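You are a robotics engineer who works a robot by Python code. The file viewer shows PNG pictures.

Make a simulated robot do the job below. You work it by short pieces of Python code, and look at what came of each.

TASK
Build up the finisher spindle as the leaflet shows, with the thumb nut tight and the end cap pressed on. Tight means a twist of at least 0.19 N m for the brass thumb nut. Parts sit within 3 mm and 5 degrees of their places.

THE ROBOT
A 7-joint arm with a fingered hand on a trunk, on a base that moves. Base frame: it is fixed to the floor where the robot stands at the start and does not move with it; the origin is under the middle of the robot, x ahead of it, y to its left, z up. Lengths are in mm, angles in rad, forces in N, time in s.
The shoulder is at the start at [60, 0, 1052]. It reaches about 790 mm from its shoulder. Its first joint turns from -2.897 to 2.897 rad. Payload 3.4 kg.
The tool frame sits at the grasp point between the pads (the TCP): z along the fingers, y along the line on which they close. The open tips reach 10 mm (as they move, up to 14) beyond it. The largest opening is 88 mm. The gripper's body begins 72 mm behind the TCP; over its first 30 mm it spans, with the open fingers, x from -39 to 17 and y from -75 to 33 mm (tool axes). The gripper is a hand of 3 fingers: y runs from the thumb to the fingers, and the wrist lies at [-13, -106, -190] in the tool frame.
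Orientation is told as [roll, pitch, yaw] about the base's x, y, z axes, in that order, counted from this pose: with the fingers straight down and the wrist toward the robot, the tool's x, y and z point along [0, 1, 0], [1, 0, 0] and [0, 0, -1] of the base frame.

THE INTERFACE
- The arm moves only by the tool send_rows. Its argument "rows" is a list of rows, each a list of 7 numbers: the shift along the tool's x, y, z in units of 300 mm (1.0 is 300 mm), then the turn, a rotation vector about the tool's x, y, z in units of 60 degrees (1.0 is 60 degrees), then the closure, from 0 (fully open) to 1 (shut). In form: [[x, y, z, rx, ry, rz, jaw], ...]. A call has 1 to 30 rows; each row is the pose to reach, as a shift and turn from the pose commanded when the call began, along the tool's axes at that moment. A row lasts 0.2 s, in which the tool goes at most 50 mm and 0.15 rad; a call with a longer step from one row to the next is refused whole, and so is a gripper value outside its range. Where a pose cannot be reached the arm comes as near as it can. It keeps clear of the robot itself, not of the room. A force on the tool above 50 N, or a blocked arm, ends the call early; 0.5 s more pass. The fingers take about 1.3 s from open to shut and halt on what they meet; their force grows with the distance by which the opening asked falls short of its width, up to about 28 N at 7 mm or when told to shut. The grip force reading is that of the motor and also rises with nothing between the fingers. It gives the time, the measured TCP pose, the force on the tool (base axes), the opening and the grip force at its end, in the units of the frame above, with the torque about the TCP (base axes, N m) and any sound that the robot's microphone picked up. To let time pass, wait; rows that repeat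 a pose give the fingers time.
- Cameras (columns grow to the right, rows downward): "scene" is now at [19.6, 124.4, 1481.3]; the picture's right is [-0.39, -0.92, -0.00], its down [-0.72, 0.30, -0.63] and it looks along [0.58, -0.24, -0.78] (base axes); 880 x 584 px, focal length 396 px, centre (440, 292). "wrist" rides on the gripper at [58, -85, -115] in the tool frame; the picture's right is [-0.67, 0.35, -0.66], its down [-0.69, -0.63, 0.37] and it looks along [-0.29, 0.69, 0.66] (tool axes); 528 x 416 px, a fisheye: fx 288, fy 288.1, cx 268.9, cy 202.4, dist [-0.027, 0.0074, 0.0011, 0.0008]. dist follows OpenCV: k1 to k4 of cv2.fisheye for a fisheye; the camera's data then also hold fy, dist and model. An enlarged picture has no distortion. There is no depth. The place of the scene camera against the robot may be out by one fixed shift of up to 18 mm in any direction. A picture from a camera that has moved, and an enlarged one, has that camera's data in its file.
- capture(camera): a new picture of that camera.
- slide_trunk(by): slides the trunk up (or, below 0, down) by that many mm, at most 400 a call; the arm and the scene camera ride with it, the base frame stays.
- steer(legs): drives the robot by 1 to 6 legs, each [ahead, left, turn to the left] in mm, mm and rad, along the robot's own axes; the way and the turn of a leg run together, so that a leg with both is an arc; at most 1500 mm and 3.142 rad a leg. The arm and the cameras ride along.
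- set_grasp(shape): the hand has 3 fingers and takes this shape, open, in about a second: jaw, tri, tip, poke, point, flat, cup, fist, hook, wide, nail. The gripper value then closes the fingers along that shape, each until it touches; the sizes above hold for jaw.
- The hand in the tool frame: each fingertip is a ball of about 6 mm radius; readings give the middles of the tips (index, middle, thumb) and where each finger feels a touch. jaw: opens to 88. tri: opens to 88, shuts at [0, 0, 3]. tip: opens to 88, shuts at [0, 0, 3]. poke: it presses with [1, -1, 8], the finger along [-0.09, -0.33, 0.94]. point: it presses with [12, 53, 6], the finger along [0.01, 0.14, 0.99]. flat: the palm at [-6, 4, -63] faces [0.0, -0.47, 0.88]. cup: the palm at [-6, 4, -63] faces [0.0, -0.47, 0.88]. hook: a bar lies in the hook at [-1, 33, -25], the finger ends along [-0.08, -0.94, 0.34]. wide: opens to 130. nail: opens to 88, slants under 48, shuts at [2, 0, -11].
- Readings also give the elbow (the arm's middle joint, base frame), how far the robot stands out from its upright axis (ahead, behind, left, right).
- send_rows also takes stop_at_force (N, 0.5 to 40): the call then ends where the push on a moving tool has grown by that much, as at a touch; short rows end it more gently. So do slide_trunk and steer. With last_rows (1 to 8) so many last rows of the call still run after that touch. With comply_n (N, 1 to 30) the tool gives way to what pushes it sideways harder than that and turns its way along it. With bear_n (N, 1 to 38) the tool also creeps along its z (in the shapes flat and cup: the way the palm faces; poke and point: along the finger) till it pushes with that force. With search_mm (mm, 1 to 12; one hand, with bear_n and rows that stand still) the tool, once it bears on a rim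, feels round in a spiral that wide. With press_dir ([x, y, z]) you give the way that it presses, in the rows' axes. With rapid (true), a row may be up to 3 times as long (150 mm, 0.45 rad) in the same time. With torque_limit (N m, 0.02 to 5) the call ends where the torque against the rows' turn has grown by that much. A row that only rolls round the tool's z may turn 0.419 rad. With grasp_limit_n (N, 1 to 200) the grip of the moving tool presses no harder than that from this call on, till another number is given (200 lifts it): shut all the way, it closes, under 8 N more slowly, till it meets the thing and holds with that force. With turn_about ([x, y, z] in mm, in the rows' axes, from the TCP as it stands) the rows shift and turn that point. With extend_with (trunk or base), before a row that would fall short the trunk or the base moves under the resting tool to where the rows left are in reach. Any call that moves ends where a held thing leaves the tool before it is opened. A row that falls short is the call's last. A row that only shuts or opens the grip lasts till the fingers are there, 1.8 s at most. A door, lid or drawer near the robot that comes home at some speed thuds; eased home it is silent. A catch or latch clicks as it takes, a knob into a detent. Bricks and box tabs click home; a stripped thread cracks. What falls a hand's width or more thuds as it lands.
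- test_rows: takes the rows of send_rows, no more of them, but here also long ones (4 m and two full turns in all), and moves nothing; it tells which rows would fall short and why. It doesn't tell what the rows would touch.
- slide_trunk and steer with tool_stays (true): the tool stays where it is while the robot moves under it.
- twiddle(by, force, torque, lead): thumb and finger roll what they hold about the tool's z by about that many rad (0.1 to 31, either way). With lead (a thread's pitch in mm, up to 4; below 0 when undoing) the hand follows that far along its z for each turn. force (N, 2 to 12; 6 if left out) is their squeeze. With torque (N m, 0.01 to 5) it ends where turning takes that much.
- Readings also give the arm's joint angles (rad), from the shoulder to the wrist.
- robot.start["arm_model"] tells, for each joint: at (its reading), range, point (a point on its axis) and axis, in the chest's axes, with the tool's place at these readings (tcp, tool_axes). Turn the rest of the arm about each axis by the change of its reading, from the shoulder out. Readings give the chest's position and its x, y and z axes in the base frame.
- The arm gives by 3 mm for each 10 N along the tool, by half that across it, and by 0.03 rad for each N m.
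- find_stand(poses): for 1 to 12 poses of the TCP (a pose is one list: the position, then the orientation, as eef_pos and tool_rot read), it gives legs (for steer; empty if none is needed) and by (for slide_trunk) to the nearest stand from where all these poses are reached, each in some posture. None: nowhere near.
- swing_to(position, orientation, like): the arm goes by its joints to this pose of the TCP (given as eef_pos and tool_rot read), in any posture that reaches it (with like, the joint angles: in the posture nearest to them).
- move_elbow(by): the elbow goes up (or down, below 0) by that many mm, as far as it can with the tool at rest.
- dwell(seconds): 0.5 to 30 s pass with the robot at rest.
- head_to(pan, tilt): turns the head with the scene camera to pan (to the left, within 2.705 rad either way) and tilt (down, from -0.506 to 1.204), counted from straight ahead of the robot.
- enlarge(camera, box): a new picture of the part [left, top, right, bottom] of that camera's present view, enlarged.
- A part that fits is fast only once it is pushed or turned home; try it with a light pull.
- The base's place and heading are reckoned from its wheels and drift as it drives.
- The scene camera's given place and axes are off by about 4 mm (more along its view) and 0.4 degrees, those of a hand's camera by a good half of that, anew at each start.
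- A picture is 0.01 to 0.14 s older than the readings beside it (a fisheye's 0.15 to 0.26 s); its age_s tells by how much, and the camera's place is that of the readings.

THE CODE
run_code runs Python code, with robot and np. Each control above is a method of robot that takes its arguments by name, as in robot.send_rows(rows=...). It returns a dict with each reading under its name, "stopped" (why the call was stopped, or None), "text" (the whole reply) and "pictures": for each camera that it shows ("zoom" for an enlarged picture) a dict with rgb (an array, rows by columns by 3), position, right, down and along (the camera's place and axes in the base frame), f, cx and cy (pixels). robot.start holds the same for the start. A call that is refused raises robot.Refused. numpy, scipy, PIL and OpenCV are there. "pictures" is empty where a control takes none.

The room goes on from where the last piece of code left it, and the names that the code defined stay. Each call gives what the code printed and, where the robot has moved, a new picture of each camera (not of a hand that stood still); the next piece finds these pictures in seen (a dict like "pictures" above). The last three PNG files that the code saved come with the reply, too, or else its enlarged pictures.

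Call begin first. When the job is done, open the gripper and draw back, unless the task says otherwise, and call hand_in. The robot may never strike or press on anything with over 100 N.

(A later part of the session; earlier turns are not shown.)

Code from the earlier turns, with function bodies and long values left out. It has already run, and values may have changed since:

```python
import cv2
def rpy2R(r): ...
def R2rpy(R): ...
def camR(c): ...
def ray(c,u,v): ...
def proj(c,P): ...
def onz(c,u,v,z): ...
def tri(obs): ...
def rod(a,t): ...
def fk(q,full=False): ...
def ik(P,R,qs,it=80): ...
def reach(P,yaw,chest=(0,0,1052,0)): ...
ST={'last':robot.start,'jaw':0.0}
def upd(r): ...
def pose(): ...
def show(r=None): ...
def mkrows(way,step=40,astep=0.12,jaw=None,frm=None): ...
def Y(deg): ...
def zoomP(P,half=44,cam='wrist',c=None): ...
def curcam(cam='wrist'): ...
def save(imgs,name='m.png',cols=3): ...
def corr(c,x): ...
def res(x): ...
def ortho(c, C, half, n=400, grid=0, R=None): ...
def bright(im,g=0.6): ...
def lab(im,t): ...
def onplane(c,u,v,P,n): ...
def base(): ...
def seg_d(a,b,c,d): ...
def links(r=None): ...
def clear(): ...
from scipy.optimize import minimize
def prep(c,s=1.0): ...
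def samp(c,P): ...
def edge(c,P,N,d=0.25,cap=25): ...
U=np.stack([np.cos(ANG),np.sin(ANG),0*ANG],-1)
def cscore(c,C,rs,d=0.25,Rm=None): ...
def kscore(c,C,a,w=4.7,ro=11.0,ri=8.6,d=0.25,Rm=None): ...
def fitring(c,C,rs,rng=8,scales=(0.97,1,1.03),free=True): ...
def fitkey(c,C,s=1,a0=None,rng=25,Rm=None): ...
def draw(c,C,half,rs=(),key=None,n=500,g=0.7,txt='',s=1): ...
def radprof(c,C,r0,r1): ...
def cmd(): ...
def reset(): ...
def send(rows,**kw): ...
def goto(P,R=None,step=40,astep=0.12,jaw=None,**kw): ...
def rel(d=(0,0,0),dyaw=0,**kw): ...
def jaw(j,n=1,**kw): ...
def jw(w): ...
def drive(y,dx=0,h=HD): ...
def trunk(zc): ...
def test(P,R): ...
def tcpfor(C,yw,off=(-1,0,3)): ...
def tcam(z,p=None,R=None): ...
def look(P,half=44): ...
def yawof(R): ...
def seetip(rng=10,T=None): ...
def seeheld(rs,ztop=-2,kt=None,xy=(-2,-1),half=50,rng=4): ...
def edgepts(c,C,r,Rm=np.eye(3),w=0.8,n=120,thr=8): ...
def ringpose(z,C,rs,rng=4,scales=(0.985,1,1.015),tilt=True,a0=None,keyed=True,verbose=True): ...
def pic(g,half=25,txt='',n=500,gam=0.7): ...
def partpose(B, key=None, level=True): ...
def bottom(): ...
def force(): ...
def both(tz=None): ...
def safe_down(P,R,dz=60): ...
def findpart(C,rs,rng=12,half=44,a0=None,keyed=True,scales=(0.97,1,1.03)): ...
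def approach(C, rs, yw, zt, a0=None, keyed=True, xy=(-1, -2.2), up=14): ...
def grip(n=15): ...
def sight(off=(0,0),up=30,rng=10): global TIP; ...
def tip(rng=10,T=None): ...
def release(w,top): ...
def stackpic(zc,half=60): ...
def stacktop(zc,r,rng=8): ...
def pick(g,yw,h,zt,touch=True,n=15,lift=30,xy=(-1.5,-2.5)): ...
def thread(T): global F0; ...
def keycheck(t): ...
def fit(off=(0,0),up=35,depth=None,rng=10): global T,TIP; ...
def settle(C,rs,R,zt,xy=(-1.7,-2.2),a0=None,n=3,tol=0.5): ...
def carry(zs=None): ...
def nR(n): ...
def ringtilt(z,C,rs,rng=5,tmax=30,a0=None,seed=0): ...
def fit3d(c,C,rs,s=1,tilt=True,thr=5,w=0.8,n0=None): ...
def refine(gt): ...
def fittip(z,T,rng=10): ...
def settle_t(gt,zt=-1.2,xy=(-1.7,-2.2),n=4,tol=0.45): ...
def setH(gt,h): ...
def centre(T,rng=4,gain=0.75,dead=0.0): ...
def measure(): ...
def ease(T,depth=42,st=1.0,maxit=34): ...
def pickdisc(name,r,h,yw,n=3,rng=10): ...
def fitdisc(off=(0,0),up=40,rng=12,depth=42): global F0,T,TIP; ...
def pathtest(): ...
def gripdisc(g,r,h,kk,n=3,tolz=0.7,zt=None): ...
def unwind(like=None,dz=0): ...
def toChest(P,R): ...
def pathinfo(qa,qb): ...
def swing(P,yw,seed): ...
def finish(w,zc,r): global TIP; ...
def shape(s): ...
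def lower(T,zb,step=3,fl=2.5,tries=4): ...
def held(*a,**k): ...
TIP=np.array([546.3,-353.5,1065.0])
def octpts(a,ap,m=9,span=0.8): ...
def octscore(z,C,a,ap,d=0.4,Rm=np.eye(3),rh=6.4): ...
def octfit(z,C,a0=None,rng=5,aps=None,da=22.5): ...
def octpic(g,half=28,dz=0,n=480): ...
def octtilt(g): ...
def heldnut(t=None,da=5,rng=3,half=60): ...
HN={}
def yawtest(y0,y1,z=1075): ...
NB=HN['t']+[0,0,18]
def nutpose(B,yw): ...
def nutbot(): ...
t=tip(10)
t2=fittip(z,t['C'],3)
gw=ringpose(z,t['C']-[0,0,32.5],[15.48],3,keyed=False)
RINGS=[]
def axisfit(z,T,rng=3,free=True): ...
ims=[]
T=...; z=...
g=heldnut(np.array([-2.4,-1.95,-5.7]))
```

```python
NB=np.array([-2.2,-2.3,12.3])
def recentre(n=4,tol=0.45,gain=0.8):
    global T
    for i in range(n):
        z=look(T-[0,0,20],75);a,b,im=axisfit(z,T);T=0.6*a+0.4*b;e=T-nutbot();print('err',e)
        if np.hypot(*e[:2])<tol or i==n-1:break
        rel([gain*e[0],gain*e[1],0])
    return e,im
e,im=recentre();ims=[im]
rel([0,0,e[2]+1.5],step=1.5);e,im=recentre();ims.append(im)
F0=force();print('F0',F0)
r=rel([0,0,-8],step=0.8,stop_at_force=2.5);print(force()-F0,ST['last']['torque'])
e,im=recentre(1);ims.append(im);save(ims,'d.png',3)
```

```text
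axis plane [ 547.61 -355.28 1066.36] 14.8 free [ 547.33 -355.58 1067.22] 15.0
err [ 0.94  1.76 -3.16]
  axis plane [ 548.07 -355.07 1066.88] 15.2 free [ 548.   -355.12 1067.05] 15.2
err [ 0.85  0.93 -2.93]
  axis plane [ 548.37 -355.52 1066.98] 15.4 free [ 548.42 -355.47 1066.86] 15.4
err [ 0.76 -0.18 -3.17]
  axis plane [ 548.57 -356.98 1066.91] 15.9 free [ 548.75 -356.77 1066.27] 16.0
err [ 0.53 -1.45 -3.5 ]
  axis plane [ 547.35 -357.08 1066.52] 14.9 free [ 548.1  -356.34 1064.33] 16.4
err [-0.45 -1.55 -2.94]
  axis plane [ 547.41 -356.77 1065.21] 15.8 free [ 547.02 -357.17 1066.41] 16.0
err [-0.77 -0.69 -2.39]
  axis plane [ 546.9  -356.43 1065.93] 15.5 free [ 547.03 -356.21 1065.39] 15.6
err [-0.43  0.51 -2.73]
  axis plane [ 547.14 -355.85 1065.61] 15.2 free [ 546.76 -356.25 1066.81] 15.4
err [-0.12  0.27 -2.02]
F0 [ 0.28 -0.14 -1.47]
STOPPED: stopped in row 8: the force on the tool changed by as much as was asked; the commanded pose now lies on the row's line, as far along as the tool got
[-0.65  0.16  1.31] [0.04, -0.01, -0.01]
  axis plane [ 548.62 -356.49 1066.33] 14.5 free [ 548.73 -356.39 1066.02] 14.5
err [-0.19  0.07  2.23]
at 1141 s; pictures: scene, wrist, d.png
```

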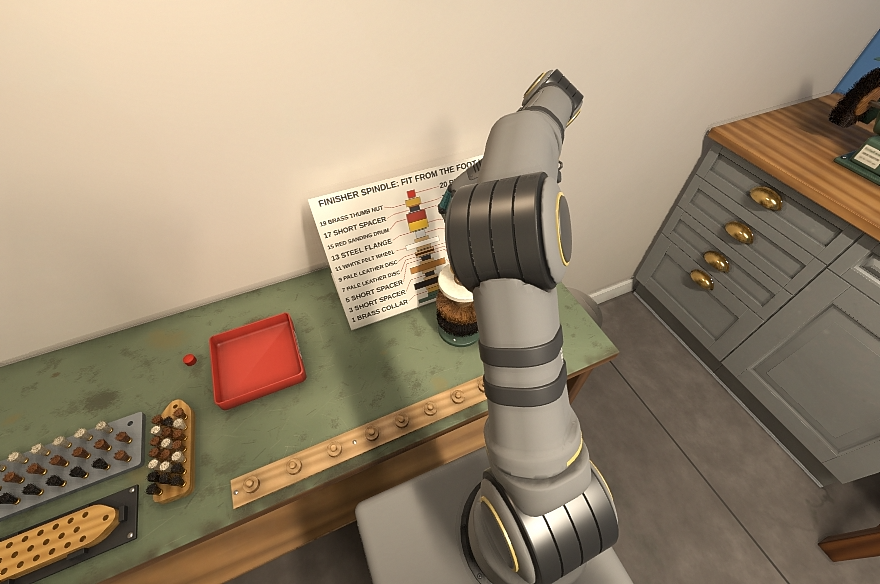

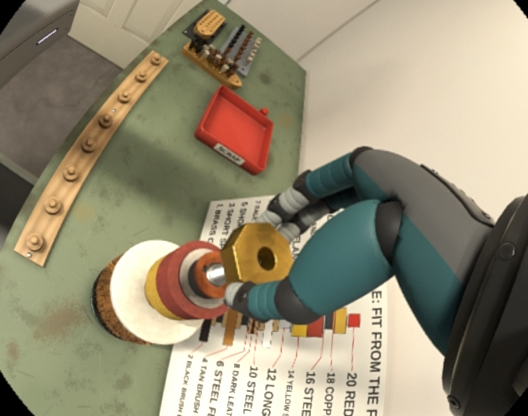

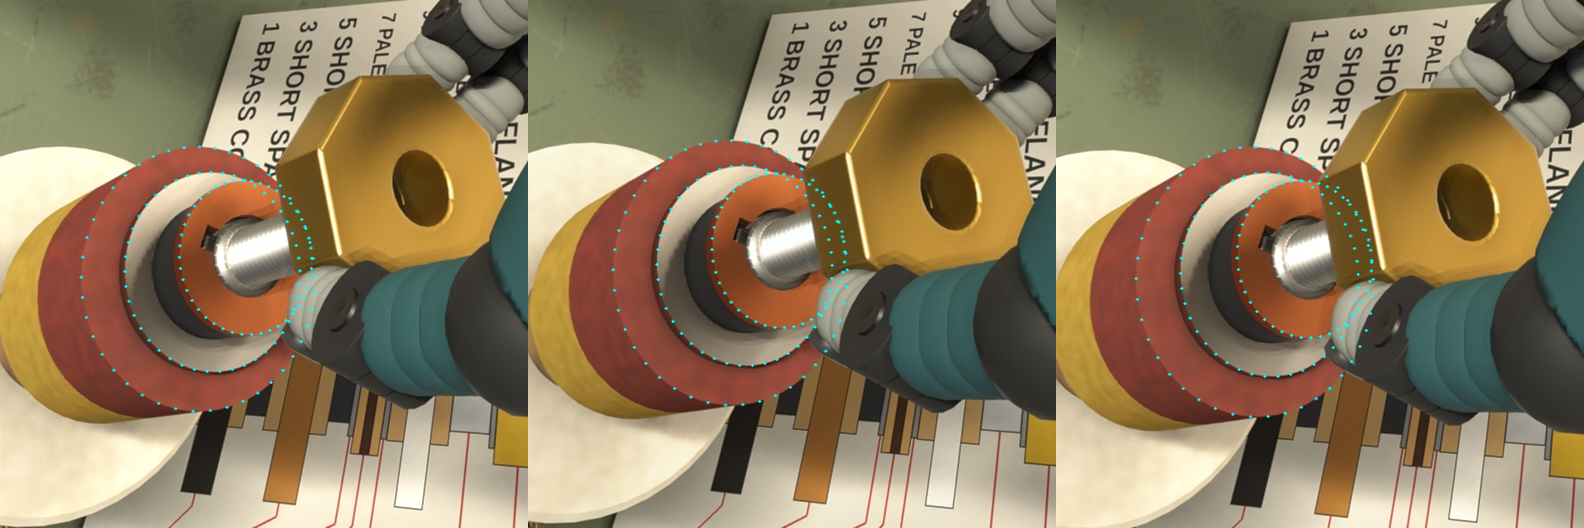

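```python
AXT=[-1.9,-2.0,0.0]
def turn(deg,step=10,lead=1.75,**kw):
    n=int(np.ceil(abs(deg)/step));rows=[[0,0,lead*deg/360*(i/n)/300,0,0,deg*(i/n)/60,ST['jaw']] for i in range(1,n+1)]
    return send(rows,turn_about=AXT,**kw)
def rep():
    f=force();r=ST['last'];p,R=cmd();print('yaw',round(yawof(R),1),'axis',p+R@np.array(AXT),'F',f,'T',r['torque'],'w',r['width'],[l for l in r['text'].split('\n') if 'heard' in l]);return f
r=jaw(1,3,bear_n=3);print(r['text'][:600]);rep()
for i in range(2):
    r=turn(30,step=6,bear_n=3,torque_limit=0.15);print(r['stopped'],r['torque'],[l for l in r['text'].split('\n') if 'heard' in l]);f=rep()
    if r['stopped'] or np.hypot(*f[:2])>5:break
e,im=recentre(1);g=heldnut(np.array([-2.2,-2.3,-5.7]));save([im,octpic(g,30)],'d.png',2)
```

```text
time: 1141.9
eef_pos: [547.2, -353.2, 1076.9]
tool_rot: [-0.001, 0.004, 1.396]
contact_force: [-0.7, 1.6, 2.5]
mean force: [-1.05, 0.01, 0.53]
torque: [0.02, 0.0, 0.04]
width: 32.5
grasp_force: 11.8
shape: jaw
fingertips: [[5.1, 20.6, 3.7], [-9.5, 22.1, 2.7], [0.9, -25.9, 1.7]]
touch: [[5.6, 18.3, 2.6], [-9.1, 18.2, 2.4], [0.0, -21.2, 2.0]]
joint angles: [-0.026, 0.572, -0.78, 1.372, 0.97, 1.663, -2.073]
elbow: [284.9, -285.9, 1300.8]
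joints allow a turn about the tool's z of: [1.222, -0.698]
trunk travel left (down, up): [-569.0, 21.0]
robot x, y, heading: [59.9, -289.8, 0.113]
stands out: [5
yaw 80.0 axis [ 548.72 -355.5  1076.91] F [-0.97  1.67  2.07] T [0.02, -0.05, 0.0] w 32.5 []
None [0.04, 0.01, 0.03] []
yaw 50.0 axis [ 549.37 -356.55 1074.8 ] F [-0.09  2.32 -1.04] T [0.07, -0.02, 0.01] w 32.5 []
None [0.01, 0.0, 0.03] []
yaw 20.2 axis [ 548.48 -356.27 1069.61] F [ 0.61  1.65 -1.37] T [-0.02, 0.0, 0.03] w 32.5 []
  axis plane [ 547.2  -354.73 1066.14] 14.5 free [ 546.56 -354.63 1067.42] 15.2
err [-1.44  1.99  9.6 ]
oct plane [ 548.92 -355.78 1075.31] scale [ 549.44 -355.93 1074.74] a 20.2 ap 19.3 sc 19.3
  nut in tool [-1.24 -2.04 -6.43] n [-1.    0.34] ar -0.6 sc 19.7
at 1147 s; pictures: scene, wrist, d.png
```

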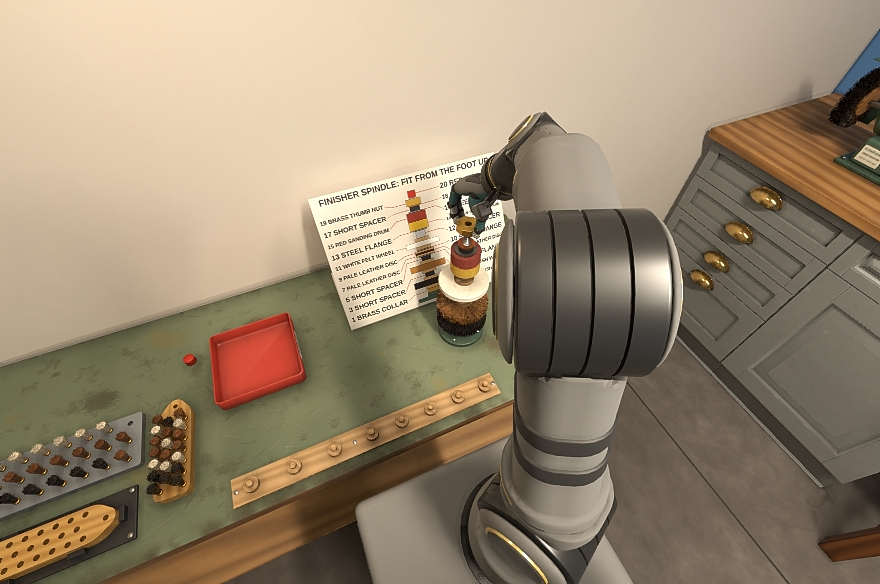

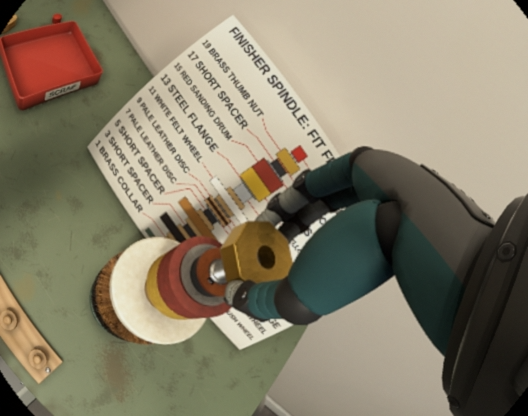

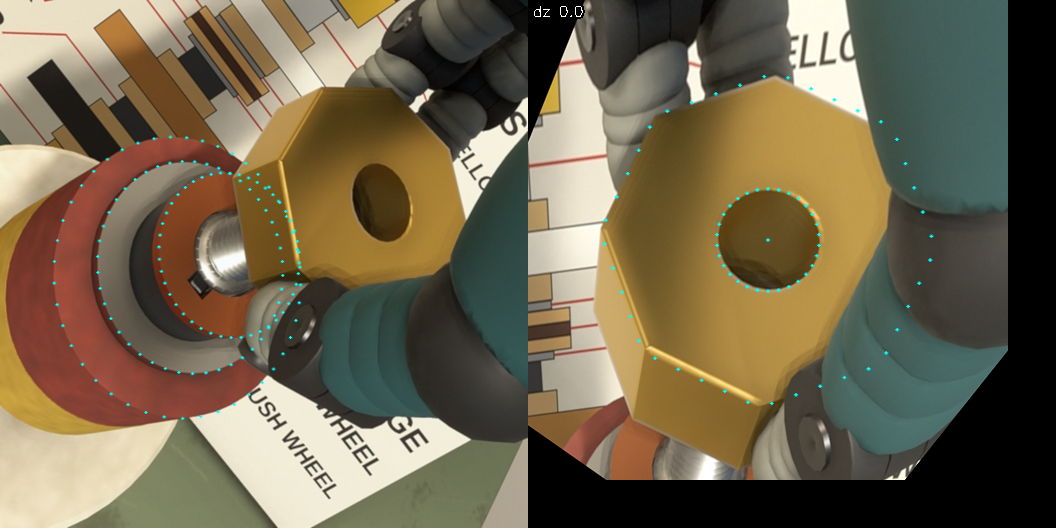

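```python
F0=np.array([0.2,-0.1,-1.5])
def relax(n=3,tol=0.9,k=0.35):
    for i in range(n):
        f=force()-F0
        if np.hypot(*f[:2])<tol:break
        d=np.clip(k*f[:2],-1.2,1.2);rel([d[0],d[1],0])
    return f
print(relax())
for i in range(5):
    r=rel([0,0,-5],step=1,stop_at_force=2.5);f=rep()-F0;print('   bottom',nutbot()[2],'gap',nutbot()[2]-(1066.4-32.6))
    if np.hypot(*f[:2])>1.2: relax()
    elif r['stopped']:break
z=look(cmd()[0]+[0,0,-8],60);save([z['rgb'],zoomP(cmd()[0],24,'scene')['rgb']],'d.png',2)
```

```text
[-0.29  0.42  0.32]
yaw 20.2 axis [ 548.44 -355.49 1064.53] F [ 0.37 -0.02 -1.13] T [-0.01, 0.03, 0.02] w 32.7 []
   bottom 1052.226573572365 gap 18.42657357236476
yaw 20.2 axis [ 548.23 -355.61 1059.72] F [-0.1  -0.09 -1.26] T [-0.02, -0.02, -0.03] w 32.7 []
   bottom 1047.4231491850765 gap 13.623149185076272
yaw 20.2 axis [ 548.08 -355.6  1054.7 ] F [ 0.65  1.49 -0.44] T [-0.01, -0.02, 0.0] w 32.7 []
   bottom 1042.400410268824 gap 8.600410268823907
STOPPED: stopped in row 5: the force on the tool changed by as much as was asked; the commanded pose now lies on the row's line, as far along as the tool got
yaw 20.2 axis [ 548.18 -355.07 1052.61] F [-0.5  -0.2  -1.02] T [0.02, -0.02, 0.0] w 32.8 []
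   bottom 1040.3094598795522 gap 6.509459879551969
at 1161 s; pictures: scene, wrist, d.png
```

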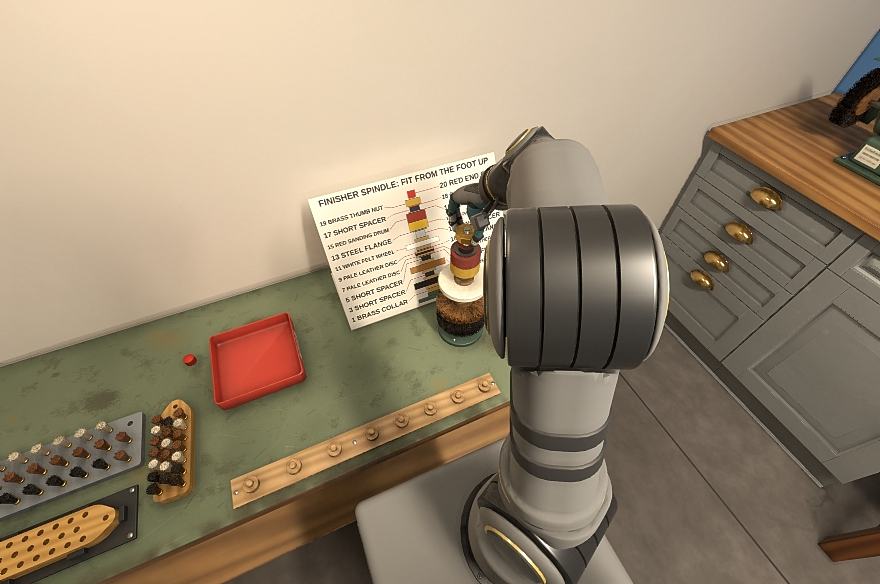

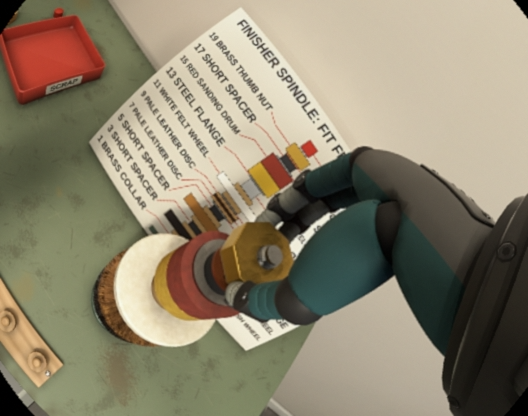

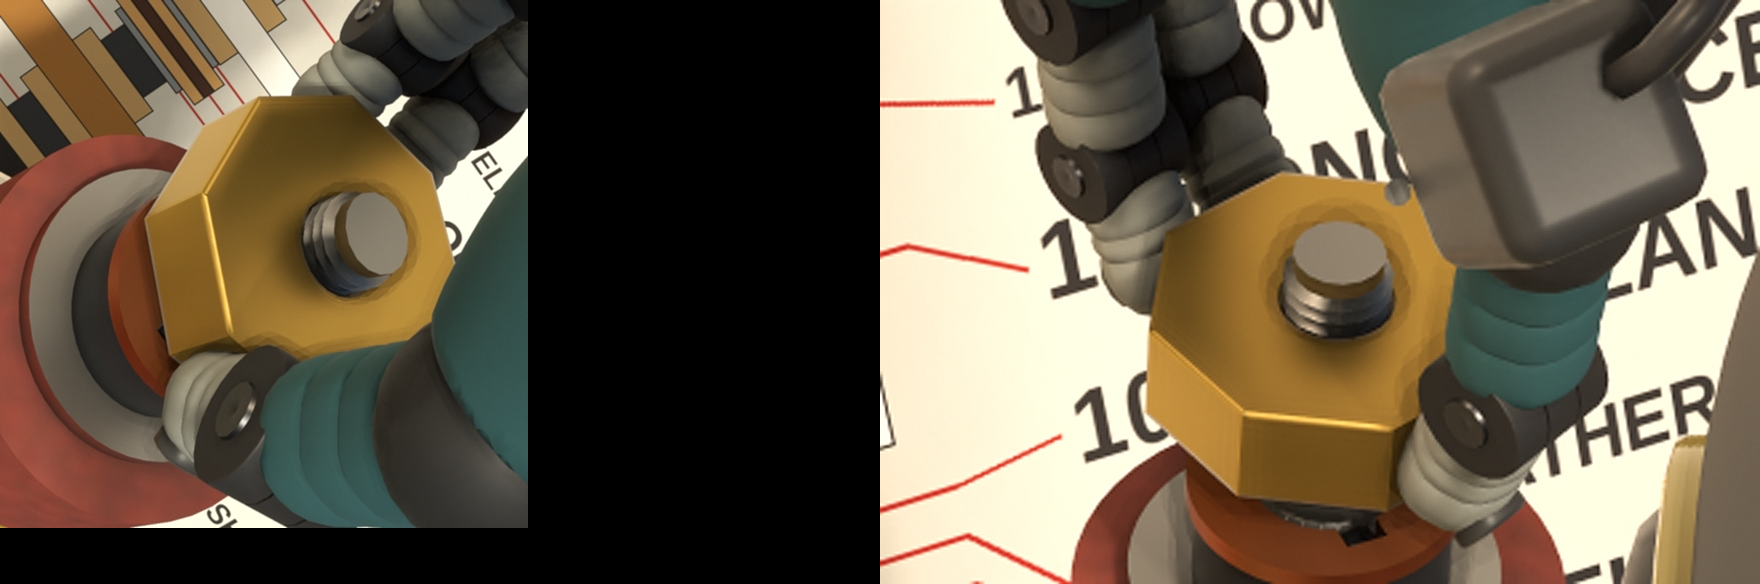

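```python
def heard(r): return [l for l in r['text'].split('\n') if 'heard' in l]
r=jaw(1,6,bear_n=3);print(heard(r));f=rep()
for i in range(3):
    r=turn(45,step=6,bear_n=3,torque_limit=0.15);print(r['stopped'],r['torque'],heard(r));f=rep()-F0
    if r['stopped']:break
    if np.hypot(*f[:2])>1.5: print(relax())
z=look(cmd()[0]+[0,0,-8],60);save([z['rgb'],zoomP(cmd()[0],24,'scene')['rgb']],'d.png',2);print(ST['last']['joint angles'])
```

```text
[]
yaw 20.3 axis [ 547.98 -354.88 1052.3 ] F [ 0.86 -0.77  1.39] T [-0.02, -0.04, 0.01] w 32.8 []
None [0.0, -0.02, 0.04] []
yaw -24.9 axis [ 547.49 -355.18 1052.5 ] F [-0.32  2.21  2.89] T [-0.02, -0.01, 0.05] w 32.8 []
[ 0.63 -0.21  2.03]
None [-0.02, -0.07, 0.05] []
yaw -69.8 axis [ 547.83 -353.18 1052.29] F [ 1.46 -0.08  2.45] T [-0.03, -0.04, 0.02] w 32.8 []
None [-0.03, 0.0, 0.04] []
yaw -114.9 axis [ 549.32 -353.09 1050.99] F [ 2.95 -0.25  2.14] T [-0.02, -0.06, 0.04] w 32.3 []
[1.01 1.16 2.62]
[-0.646, 0.785, -1.108, 1.379, 0.051, 1.487, 1.754]
at 1179 s; pictures: scene, wrist, d.png
```

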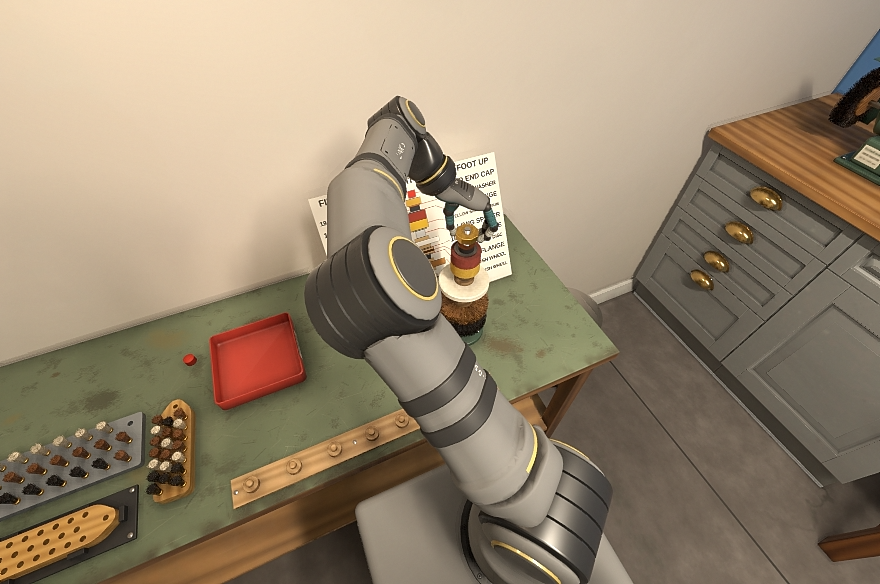

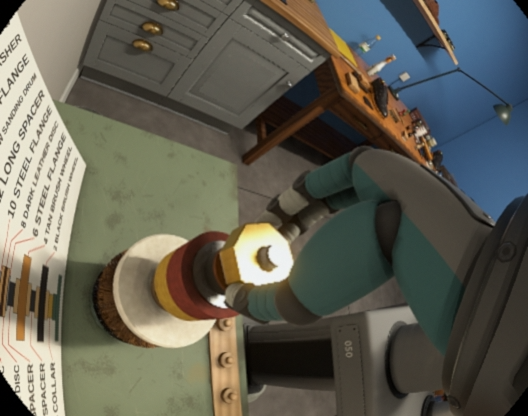

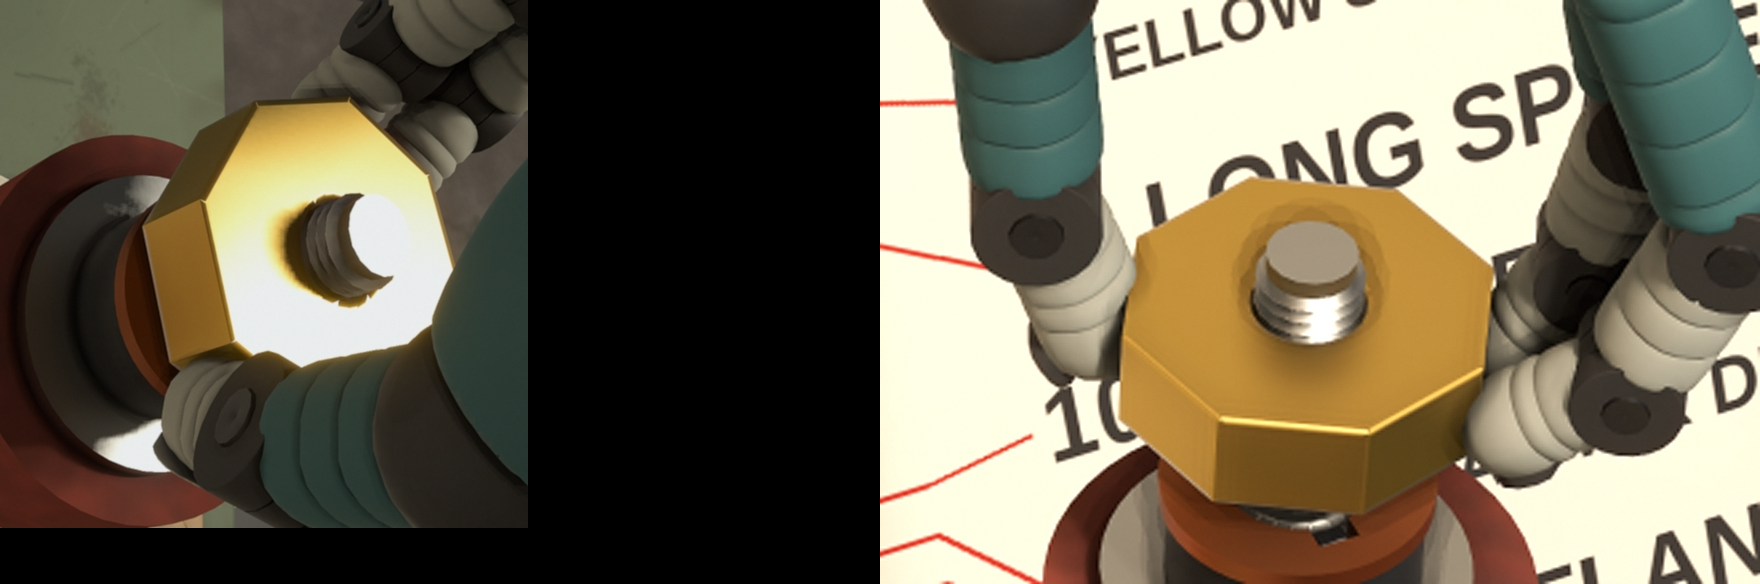

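```python
NZ=1057.3;NXY=np.array([548.6,-355.3]);TOT=135
def regrip(y0=65,n=12,ztop=-5.7):
    global NZ,NXY,F0
    p,R=cmd();ya=yawof(R)
    jaw(jw(58),3)
    k=round((y0-ya)/45);yb=ya+45*k;NT_=np.array([-2.2,-2.3,ztop])
    c0=p+R@NT_;c1=np.r_[NXY,NZ];way=[]
    for i in range(1,k+1):
        Ri=Y(ya+45*i);way.append((c0+(c1-c0)*i/k-Ri@NT_,Ri))
    r=send(mkrows(way,step=40,astep=0.14,frm=cmd()))
    if r['stopped']: return None
    for i in range(4):
        p,R=cmd();z=look(c1,60);g=octfit(z,c1,yawof(R),rng=3,da=12.5);t=fittip(z,np.r_[g['C'][:2],1066.3],3)
        # the tip and the head together give the axis and the height
        ax=0.5*t['C']+0.5*t['Cp'] if t['inl']>70 and np.linalg.norm((t['C']-g['C'])[:2])<2.5 else None
        Cc=g['C']
        if ax is not None:
            v=g['C']-z['position'];s=(ax-z['position'])[:2]@v[:2]/(v[:2]@v[:2]);Cc=z['position']+v*(0.5+0.5*s)
        e=Cc-(p+R@NT_);da=g['a']-yawof(R);print('   e',e,'da',round(da,1),'tip-top',None if ax is None else round(ax[2]-Cc[2],1));c1=Cc
        if np.linalg.norm(e)>5 or g['sc']<12: print('BAD');return None
        if (np.hypot(*e[:2])<0.8 and abs(e[2])<0.9 and abs(da)<2) or i==3:break
        R2=Y(yawof(R)+da);goto(p+R@NT_+0.8*e-R2@NT_,R2)
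    NZ=Cc[2];F0=force();grip(n);print('   relax',relax(2,1.5));return g
def stroke(deg=180,tl=0.15,piece=45,bear=2):
    global TOT,NZ
    for i in range(int(round(deg/piece))):
        y_a=yawof(cmd()[1]);r=turn(piece,step=6,bear_n=bear,torque_limit=tl);d=y_a-yawof(cmd()[1]);TOT+=d;NZ-=d*1.75/360
        print('  ',r['stopped'],r['torque'],heard(r),end=' ');f=rep()-F0
        if r['stopped']:return False
        if np.hypot(*f[:2])>2.5: relax(1)
    return True
def sview(): return zoomP([548.5,-355,1052],24,'scene')['rgb'][100:584,150:730]
g=regrip()
if g is not None:
    ims=[octpic(g,30)];ok=stroke();print(ok,TOT,ST['last']['joint angles']);save(ims+[sview()],'d.png',2)
```

```text
oct plane [ 549.7  -354.67 1057.3 ] scale [ 549.41 -354.83 1057.64] a 67.4 ap 19.46 sc 18.0
tip plane [ 548.22 -355.48 1066.3 ] scale [ 548.47 -355.35 1066.03] r [4.93] inl 122 inner 1.1
   e [0.45 0.28 1.08] da 2.3 tip-top 7.9
oct plane [ 549.96 -355.43 1058.27] scale [ 549.99 -355.41 1058.24] a 67.4 ap 19.39 sc 17.5
tip plane [ 549.24 -355.73 1066.3 ] scale [ 549.31 -355.69 1066.22] r [4.94] inl 119 inner 0.9
   e [ 0.96 -0.4   0.65] da 0.0 tip-top 7.6
oct plane [ 550.43 -355.5  1058.64] scale [ 550.55 -355.43 1058.49] a 66.4 ap 19.37 sc 17.5
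tip plane [ 550.09 -355.78 1066.3 ] scale [ 549.78 -355.97 1066.65] r [4.96] inl 118 inner 0.9
   e [ 0.86 -0.21  0.45] da -0.9 tip-top 7.6
oct plane [ 549.54 -354.93 1058.88] scale [ 550.2  -354.54 1058.07] a 66.7 ap 19.26 sc 18.4
tip plane [ 549.5  -355.02 1066.3 ] scale [ 549.14 -355.24 1066.72] r [4.96] inl 120 inner 1.1
   e [-0.24  0.81 -0.33] da 0.2 tip-top 7.9
w 31.7 g 11.8 [[5.0, 20.8, 2.7], [-10.2, 22.2, 4.8], [-0.3, -24.5, 2.3]] [[5.2, 18.2, 3.1], [-9.1, 17.8, 4.4], [-0.6, -20.7, 3.3]] [0.64, 2.05, 0.01]
   relax [0.61 0.59 0.87]
   None [0.03, 0.0, 0.06] [] yaw 21.4 axis [ 547.83 -354.5  1052.79] F [-0.49 -0.14  1.19] T [-0.03, 0.05, 0.02] w 32.0 []
   None [-0.02, 0.0, 0.03] [] yaw -23.4 axis [ 549.01 -354.55 1052.61] F [-0.8  -1.28  0.7 ] T [0.01, -0.02, 0.05] w 31.9 []
   None [0.01, 0.01, 0.01] [] yaw -68.4 axis [ 548.4  -355.44 1051.1 ] F [-1.37  0.    2.56] T [0.0, -0.01, 0.01] w 31.9 []
   None [0.01, 0.03, 0.05] [] yaw -113.4 axis [ 548.25 -355.11 1052.1 ] F [-2.42  1.3   2.36] T [-0.05, 0.03, 0.03] w 32.5 []
True 314.81150480582176 [-0.599, 0.71, -0.993, 1.391, -0.047, 1.468, 1.798]
at 1206 s; pictures: scene, wrist, d.png
```

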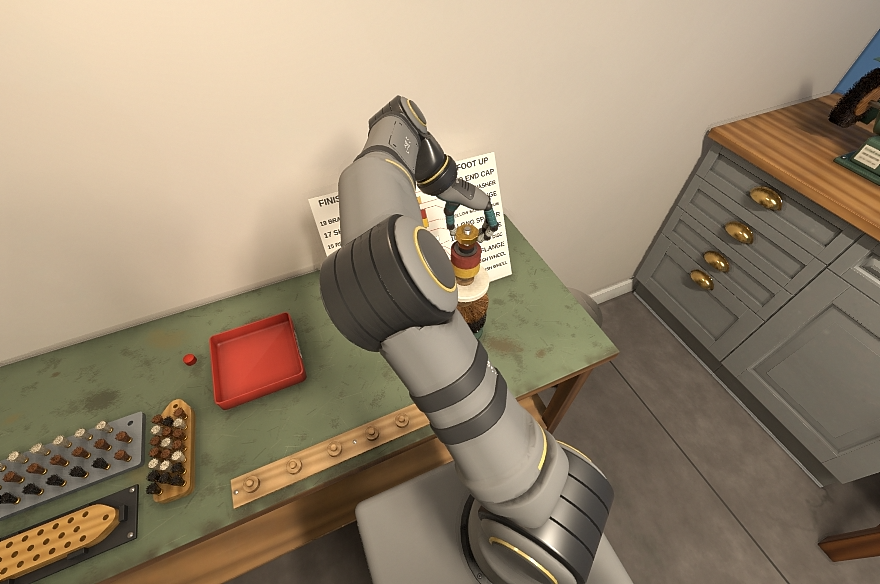

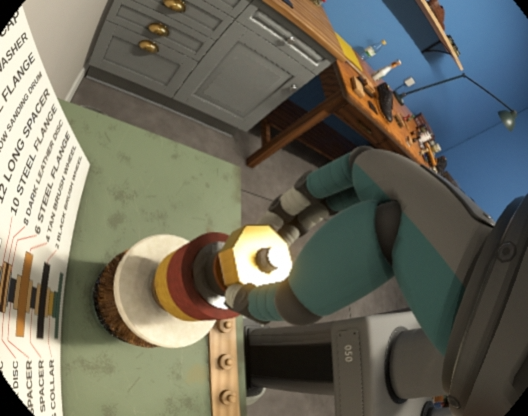

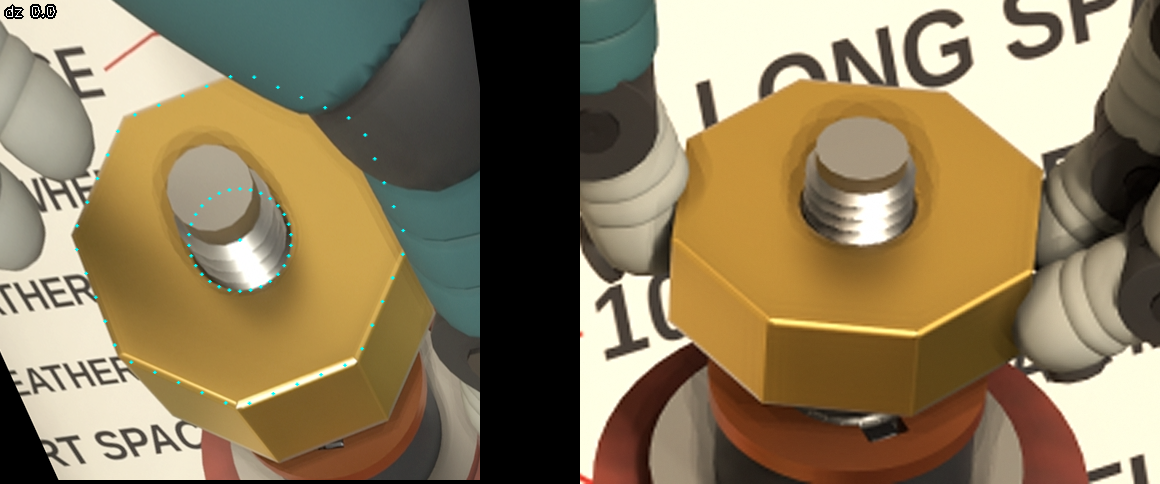

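```python
NXY=np.array([549.0,-355.2]);ims=[]
for s in range(3):
    g=regrip()
    if g is None:break
    ok=stroke();ims.append(sview());print(ok,TOT,ST['last']['joint angles'])
    if not ok:break
save(ims,'d.png',3)
```

```text
oct plane [ 547.7  -355.79 1057.75] scale [ 547.8  -355.73 1057.63] a 68.7 ap 19.38 sc 18.1
tip plane [ 547.28 -356.   1066.3 ] scale [ 546.75 -356.31 1066.91] r [4.97] inl 116 inner 0.9
   e [-2.16 -0.96  0.77] da 2.2 tip-top 8.5
oct plane [ 548.4  -355.24 1058.1 ] scale [ 549.57 -354.5  1056.66] a 67.4 ap 19.14 sc 17.3
tip plane [ 548.28 -355.58 1066.3 ] scale [ 547.6  -356.02 1067.08] r [4.98] inl 120 inner 0.9
   e [1.03 0.78 0.1 ] da -1.3 tip-top 9.0
oct plane [ 548.86 -354.93 1057.74] scale [ 548.99 -354.85 1057.57] a 65.3 ap 19.37 sc 18.2
tip plane [ 548.52 -355.04 1066.3 ] scale [ 548.01 -355.34 1066.88] r [4.97] inl 119 inner 1.0
   e [-0.05  0.27  0.16] da -2.1 tip-top 8.6
oct plane [ 547.73 -355.64 1057.99] scale [ 548.08 -355.45 1057.57] a 65.6 ap 19.32 sc 17.9
tip plane [ 547.57 -355.67 1066.3 ] scale [ 547.06 -355.95 1066.87] r [4.97] inl 118 inner 1.0
   e [-0.81 -0.55  0.01] da 0.3 tip-top 8.6
w 33.2 g 11.5 [[6.2, 20.4, 3.1], [-8.8, 21.9, 3.5], [-0.8, -25.4, 2.0]] [[6.2, 18.3, 2.8], [-8.6, 17.5, 2.6], [-0.3, -20.6, 2.1]] [0.61, -0.07, -0.04]
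   relax [ 0.8  -0.5   0.03]
   None [0.0, -0.02, 0.08] [] yaw 20.4 axis [ 548.29 -354.28 1051.5 ] F [-0.41 -0.04  1.05] T [0.04, -0.01, 0.04] w 31.8 []
   None [0.02, 0.01, 0.03] [] yaw -24.6 axis [ 547.99 -354.9  1050.4 ] F [-0.48 -0.1   3.17] T [0.0, 0.0, 0.03] w 31.8 []
   None [0.04, 0.02, 0.05] [] yaw -69.6 axis [ 548.52 -354.59 1051.2 ] F [1.96 0.36 2.98] T [-0.01, -0.04, 0.04] w 31.3 []
   None [0.01, -0.04, 0.06] [] yaw -114.7 axis [ 549.61 -353.99 1050.8 ] F [1.47 0.49 1.33] T [0.01, 0.02, 0.05] w 32.3 []
True 494.81280210475785 [-0.518, 0.658, -0.853, 1.381, -0.136, 1.487, 1.876]
oct plane [ 548.3  -355.68 1057.14] scale [ 548.17 -355.76 1057.3 ] a 68.4 ap 19.43 sc 17.8
tip plane [ 548.01 -355.69 1066.3 ] scale [ 547.71 -355.86 1066.62] r [4.96] inl 120 inner 1.0
   e [ 0.01 -0.07  0.73] da 3.1 tip-top 9.0
oct plane [ 548.85 -355.83 1057.45] scale [ 548.72 -355.91 1057.61] a 69.6 ap 19.43 sc 17.8
tip plane [ 548.9 -355.6 1066.3] scale [ 548.17 -356.05 1067.13] r [4.98] inl 119 inner 0.9
   e [ 0.54 -0.12  0.43] da 1.3 tip-top 9.1
w 32.8 g 12.3 [[4.6, 21.3, 3.9], [-10.6, 22.2, 3.4], [0.0, -24.7, 1.4]] [[5.1, 17.9, 3.9], [-8.9, 18.4, 3.3], [-0.1, -20.0, 2.2]] [0.52, 2.0, 0.2]
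   relax [1.21 0.6  0.33]
   None [0.0, -0.02, 0.05] [] yaw 23.4 axis [ 548.62 -354.74 1050.08] F [2.33 2.36 1.31] T [0.01, -0.04, 0.06] w 32.0 []
   None [0.01, 0.01, 0.05] [] yaw -21.5 axis [ 549.04 -353.73 1050.68] F [-0.28  0.28  2.37] T [0.0, 0.01, 0.05] w 32.4 []
   None [-0.03, 0.03, 0.06] [] yaw -66.6 axis [ 549.36 -353.82 1049.5 ] F [-0.91 -0.84  2.64] T [-0.01, 0.01, 0.06] w 32.5 []
   None [0.03, -0.01, 0.04] [] yaw -111.4 axis [ 549.06 -353.44 1048.49] F [-1.63 -1.89  1.77] T [0.02, -0.03, 0.04] w 32.8 []
True 674.5854186054282 [-0.508, 0.621, -0.801, 1.415, -0.195, 1.449, 1.874]
oct plane [ 546.88 -356.85 1056.79] scale [ 549.89 -354.95 1052.96] a 73.0 ap 18.74 sc 17.8
tip plane [ 547.07 -357.01 1066.3 ] scale [ 548.32 -356.23 1064.85] r [4.87] inl 119 inner 1.3
   e [-0.75 -0.14 -2.2 ] da 4.7 tip-top 11.1
oct plane [ 549.68 -355.64 1054.44] scale [ 549.36 -355.88 1054.86] a 69.1 ap 19.48 sc 17.6
tip plane [ 548.27 -356.7  1066.3 ] scale [ 548.14 -356.79 1066.45] r [4.95] inl 121 inner 1.0
   e [-0.25 -0.25  0.92] da -4.0 tip-top 10.8
oct plane [ 549.69 -355.67 1055.61] scale [ 549.44 -355.82 1055.91] a 68.0 ap 19.45 sc 18.1
tip plane [ 549.16 -355.89 1066.3 ] scale [ 548.41 -356.38 1067.14] r [4.98] inl 121 inner 0.9
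   e [0.41 0.1  0.92] da -1.1 tip-top 10.4
oct plane [ 548.83 -356.11 1056.29] scale [ 549.33 -355.81 1055.68] a 68.7 ap 19.29 sc 18.1
tip plane [ 548.79 -356.12 1066.3 ] scale [ 548.14 -356.52 1067.03] r [4.98] inl 118 inner 1.0
   e [-0.04 -0.19  0.07] da 0.7 tip-top 10.5
w 33.4 g 11.9 [[4.0, 20.8, 3.2], [-9.9, 22.0, 3.6], [0.0, -25.8, 2.4]] [[3.9, 17.4, 3.2], [-9.0, 17.3, 2.2], [0.2, -21.1, 1.5]] [0.37, 0.8, -0.27]
   relax [0.39 1.05 0.12]
   None [0.03, 0.0, 0.04] [] yaw 23.3 axis [ 547.51 -354.54 1048.91] F [0.93 2.75 0.71] T [0.02, 0.0, 0.05] w 33.6 []
   None [-0.03, -0.04, -0.04] [] yaw -22.0 axis [ 548.13 -353.01 1049.3 ] F [2.17 0.55 2.69] T [-0.02, -0.04, 0.03] w 33.0 []
   None [-0.05, 0.0, 0.05] [] yaw -67.0 axis [ 548.67 -353.2  1048.6 ] F [ 3.7  -0.58  0.96] T [-0.06, -0.05, 0.03] w 31.6 []
   None [-0.02, 0.0, 0.05] [] yaw -111.9 axis [ 549.18 -353.74 1049.  ] F [-1.71 -2.01  1.14] T [0.03, 0.01, 0.04] w 31.0 []
True 854.4789232097118 [-0.442, 0.602, -0.707, 1.398, -0.241, 1.473, 1.908]
at 1284 s; pictures: scene, wrist, d.png
```

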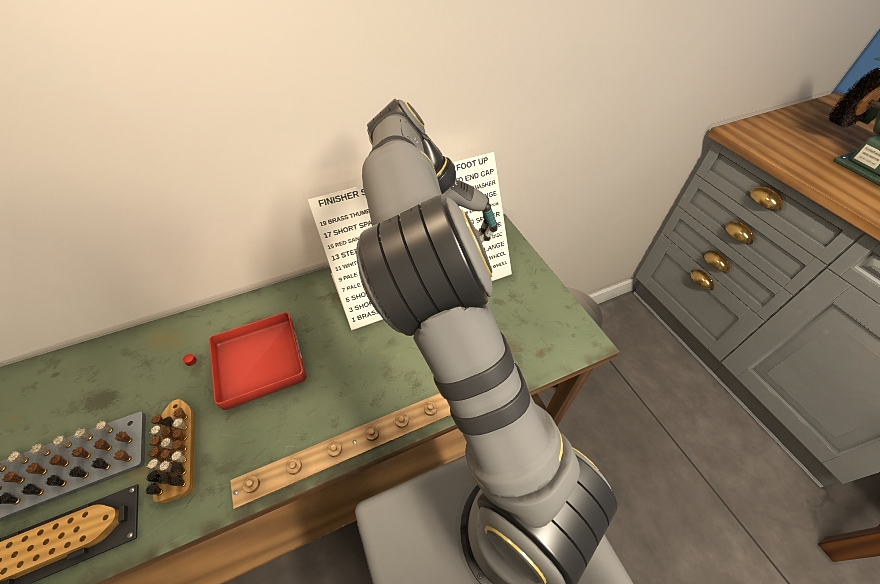

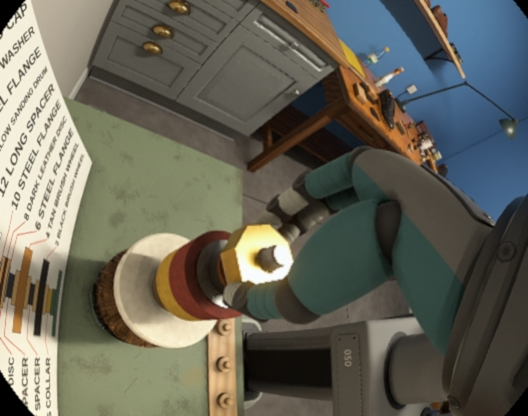

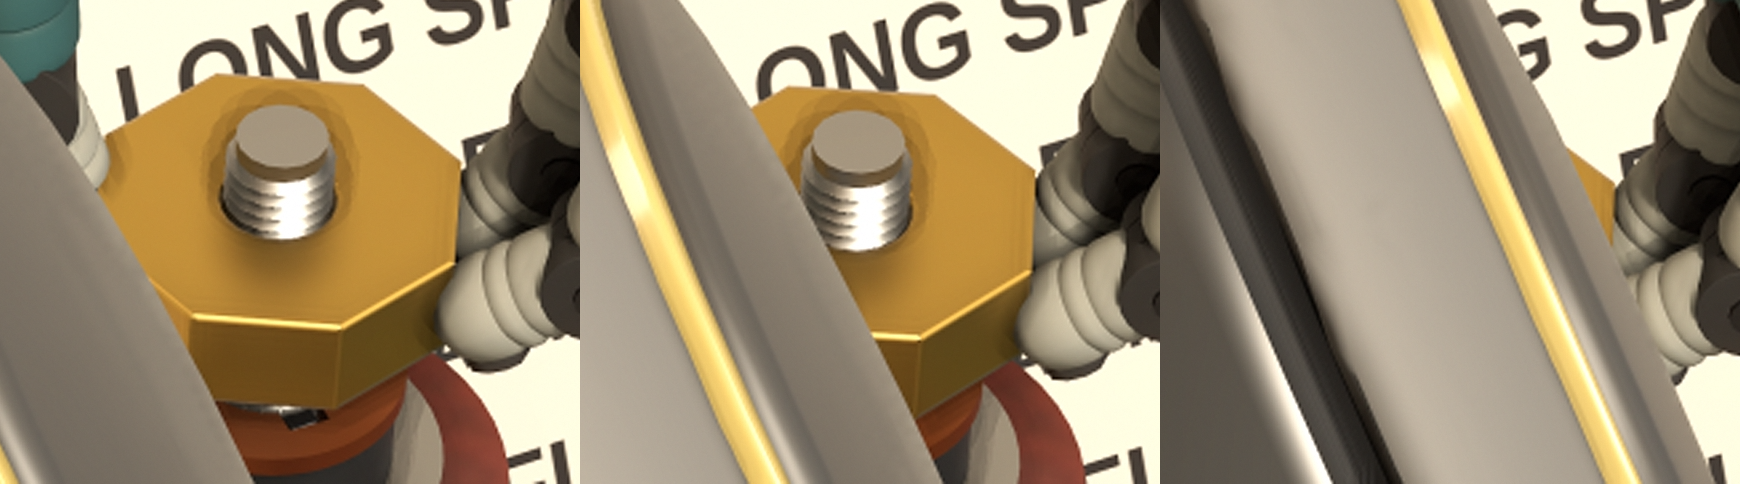

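```python
ims=[]
for s in range(4):
    g=regrip()
    if g is None:break
    ims.append(octpic(g,30));ok=stroke();print(ok,TOT,ST['last']['joint angles'])
    if not ok:break
ims.append(look(cmd()[0]+[0,0,-8],60)['rgb']);save(ims,'d.png',3)
```

```text
oct plane [ 548.63 -355.82 1055.33] scale [ 549.33 -355.39 1054.47] a 69.6 ap 19.25 sc 18.9
tip plane [ 548.57 -355.83 1066.3 ] scale [ 548.3  -355.99 1066.6 ] r [4.96] inl 119 inner 1.1
   e [-1.03 -0.74  0.75] da 1.6 tip-top 11.4
oct plane [ 548.35 -356.47 1055.02] scale [ 548.82 -356.17 1054.43] a 69.2 ap 19.29 sc 18.8
tip plane [ 547.91 -356.64 1066.3 ] scale [ 547.96 -356.61 1066.24] r [4.94] inl 120 inner 1.0
   e [-0.85 -1.05  0.47] da -0.3 tip-top 11.3
oct plane [ 548.28 -356.87 1054.95] scale [ 548.41 -356.79 1054.8 ] a 69.4 ap 19.37 sc 18.7
tip plane [ 547.67 -357.07 1066.3 ] scale [ 547.8  -356.98 1066.15] r [4.93] inl 119 inner 1.0
   e [-0.4  -0.82  0.34] da 0.1 tip-top 11.1
oct plane [ 548.11 -356.48 1055.16] scale [ 548.76 -356.06 1054.34] a 68.7 ap 19.25 sc 18.8
tip plane [ 547.73 -356.57 1066.3 ] scale [ 547.7  -356.59 1066.33] r [4.94] inl 119 inner 1.1
   e [ 0.06  0.36 -0.11] da -0.7 tip-top 11.4
w 33.0 g 11.7 [[4.5, 21.8, 3.0], [-8.6, 21.4, 2.6], [-0.4, -23.4, 2.2]] [[5.7, 19.3, 3.1], [-8.9, 17.5, 3.4], [-0.6, -19.8, 1.8]] [-0.19, 1.38, -0.31]
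   relax [-1.38  0.96  0.16]
   None [0.02, 0.04, 0.03] [] yaw 24.4 axis [ 549.46 -354.16 1048.29] F [0.68 2.71 3.29] T [0.0, 0.02, 0.02] w 32.4 []
   None [0.0, 0.0, 0.05] [] yaw -20.7 axis [ 548.36 -355.07 1047.79] F [-0.21  1.99  3.22] T [-0.02, -0.02, 0.07] w 31.9 []
   None [-0.04, -0.01, 0.01] [] yaw -65.6 axis [ 547.94 -353.66 1048.18] F [1.52 1.37 2.89] T [0.0, -0.03, 0.04] w 31.4 []
   None [-0.06, 0.02, 0.05] [] yaw -110.6 axis [ 548.72 -353.36 1048.69] F [2.09 0.27 3.08] T [-0.04, 0.01, 0.03] w 31.4 []
True 1034.464206186991 [-0.377, 0.546, -0.592, 1.433, -0.318, 1.452, 1.95]
oct plane [ 548.85 -355.18 1054.08] scale [ 548.01 -355.74 1055.15] a 71.0 ap 19.59 sc 18.6
tip plane [ 548.19 -355.4  1066.3 ] scale [ 547.66 -355.75 1066.9 ] r [4.97] inl 121 inner 1.2
   e [-1.81  0.04  1.7 ] da 1.7 tip-top 11.5
oct plane [ 548.89 -355.69 1055.13] scale [ 549.07 -355.56 1054.9 ] a 70.9 ap 19.36 sc 18.3
tip plane [ 549.13 -355.29 1066.3 ] scale [ 548.53 -355.71 1066.98] r [4.97] inl 118 inner 0.9
   e [0.46 0.12 0.19] da -0.1 tip-top 11.7
w 32.9 g 11.9 [[4.8, 21.8, 2.1], [-9.2, 22.3, 3.3], [0.0, -23.5, 2.1]] [[5.7, 18.0, 2.8], [-9.3, 18.1, 5.1], [0.5, -20.3, 1.9]] [0.95, 2.54, -0.13]
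   relax [0.86 0.59 0.66]
   None [0.02, 0.0, 0.04] [] yaw 26.1 axis [ 547.64 -353.79 1047.89] F [0.31 3.13 1.39] T [-0.03, -0.01, 0.03] w 33.4 []
   None [0.0, -0.05, 0.02] [] yaw -18.7 axis [ 548.2  -353.16 1047.89] F [ 1.95 -1.33  0.61] T [-0.02, -0.03, 0.07] w 33.0 []
   None [-0.01, -0.05, 0.02] [] yaw -64.1 axis [ 548.52 -352.83 1048.11] F [ 2.11 -1.63  1.07] T [-0.01, -0.05, 0.03] w 32.4 []
   None [-0.01, 0.0, 0.03] [] yaw -109.0 axis [ 549.25 -353.79 1047.4 ] F [ 0.7  -1.56  3.18] T [-0.02, 0.02, 0.05] w 33.3 []
True 1214.392044922647 [-0.302, 0.518, -0.475, 1.442, -0.386, 1.452, 1.967]
oct plane [ 548.36 -355.47 1054.11] scale [ 549.06 -354.98 1053.21] a 74.0 ap 19.24 sc 18.9
tip plane [ 548.52 -355.32 1066.3 ] scale [ 548.16 -355.57 1066.71] r [4.96] inl 104 inner 1.1
   e [-0.6  -0.01  0.36] da 3.0 tip-top 12.8
oct plane [ 548.15 -355.97 1053.66] scale [ 548.45 -355.73 1053.26] a 69.9 ap 19.33 sc 17.9
tip plane [ 548.25 -355.94 1066.3 ] scale [ 547.69 -356.36 1066.96] r [4.97] inl 110 inner 0.9
   e [-0.73 -0.75  0.13] da -4.1 tip-top 13.0
oct plane [ 548.69 -355.94 1053.6 ] scale [ 548.96 -355.76 1053.25] a 70.8 ap 19.34 sc 18.9
tip plane [ 548.41 -355.96 1066.3 ] scale [ 548.02 -356.22 1066.74] r [4.96] inl 105 inner 1.0
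   e [ 0.28 -0.25  0.13] da 0.8 tip-top 12.8
w 32.3 g 11.9 [[5.0, 22.0, 3.0], [-10.1, 23.0, 3.9], [-0.1, -24.3, 1.6]] [[4.7, 18.2, 4.3], [-8.0, 19.4, 3.6], [0.1, -20.6, 1.5]] [0.73, 1.48, -0.27]
   relax [ 0.15 -0.42 -0.08]
   None [0.03, -0.01, 0.04] [] yaw 25.3 axis [ 548.5  -353.57 1046.7 ] F [-0.61  0.03  1.17] T [-0.01, 0.02, 0.05] w 32.7 []
   None [0.01, 0.03, 0.02] [] yaw -20.1 axis [ 548.37 -353.7  1047.4 ] F [-0.65 -0.1   2.45] T [0.0, 0.03, 0.05] w 32.7 []
   None [0.02, 0.0, 0.04] [] yaw -64.8 axis [ 549.83 -354.3  1046.11] F [-0.79  1.68  1.19] T [0.02, 0.02, 0.04] w 32.8 []
   None [0.03, 0.03, 0.04] [] yaw -109.9 axis [ 548.19 -352.97 1046.7 ] F [0.57 0.82 0.84] T [0.05, -0.02, 0.04] w 32.8 []
True 1394.204376523711 [-0.269, 0.513, -0.429, 1.442, -0.403, 1.461, 1.991]
oct plane [ 547.99 -354.54 1052.8 ] scale [ 548.66 -354.08 1051.95] a 67.2 ap 19.25 sc 18.2
tip plane [ 547.9  -354.96 1066.3 ] scale [ 547.43 -355.28 1066.82] r [4.97] inl 111 inner 1.3
   e [-0.93  1.82  0.34] da -2.8 tip-top 13.9
oct plane [ 548.08 -355.67 1052.69] scale [ 548.59 -355.37 1052.06] a 71.2 ap 19.29 sc 18.9
tip plane [ 547.36 -355.87 1066.3 ] scale [ 547.8  -355.6  1065.82] r [4.92] inl 111 inner 1.1
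   e [-0.33 -0.48  0.54] da 3.9 tip-top 13.4
oct plane [ 547.98 -356.54 1052.62] scale [ 548.86 -355.94 1051.5 ] a 72.9 ap 19.2 sc 18.9
tip plane [ 547.26 -356.75 1066.3 ] scale [ 548.05 -356.21 1065.41] r [4.89] inl 109 inner 1.1
   e [ 0.09 -0.72 -0.37] da 1.8 tip-top 13.7
w 32.7 g 12.0 [[4.8, 20.9, 3.0], [-9.6, 21.7, 3.2], [0.1, -25.2, 1.8]] [[4.3, 17.5, 3.2], [-9.2, 18.5, 3.8], [0.3, -21.0, 2.8]] [0.75, 2.28, 0.06]
   relax [-1.4   1.19  0.02]
STOPPED: stopped in row 8: the torque grew by the amount asked; the commanded pose is now the measured one
   stopped in row 8: the torque grew by the amount asked; the commanded pose is now the measured one [0.07, -0.04, 0.14] [] yaw 29.3 axis [ 548.18 -351.34 1047.7 ] F [-0.23  0.18  0.47] T [0.02, -0.03, 0.17] w 32.2 []
False 1436.0272622943266 [0.208, 0.161, -0.288, 1.89, 0.771, 0.805, -1.347]
at 1383 s; pictures: scene, wrist, d.png
```

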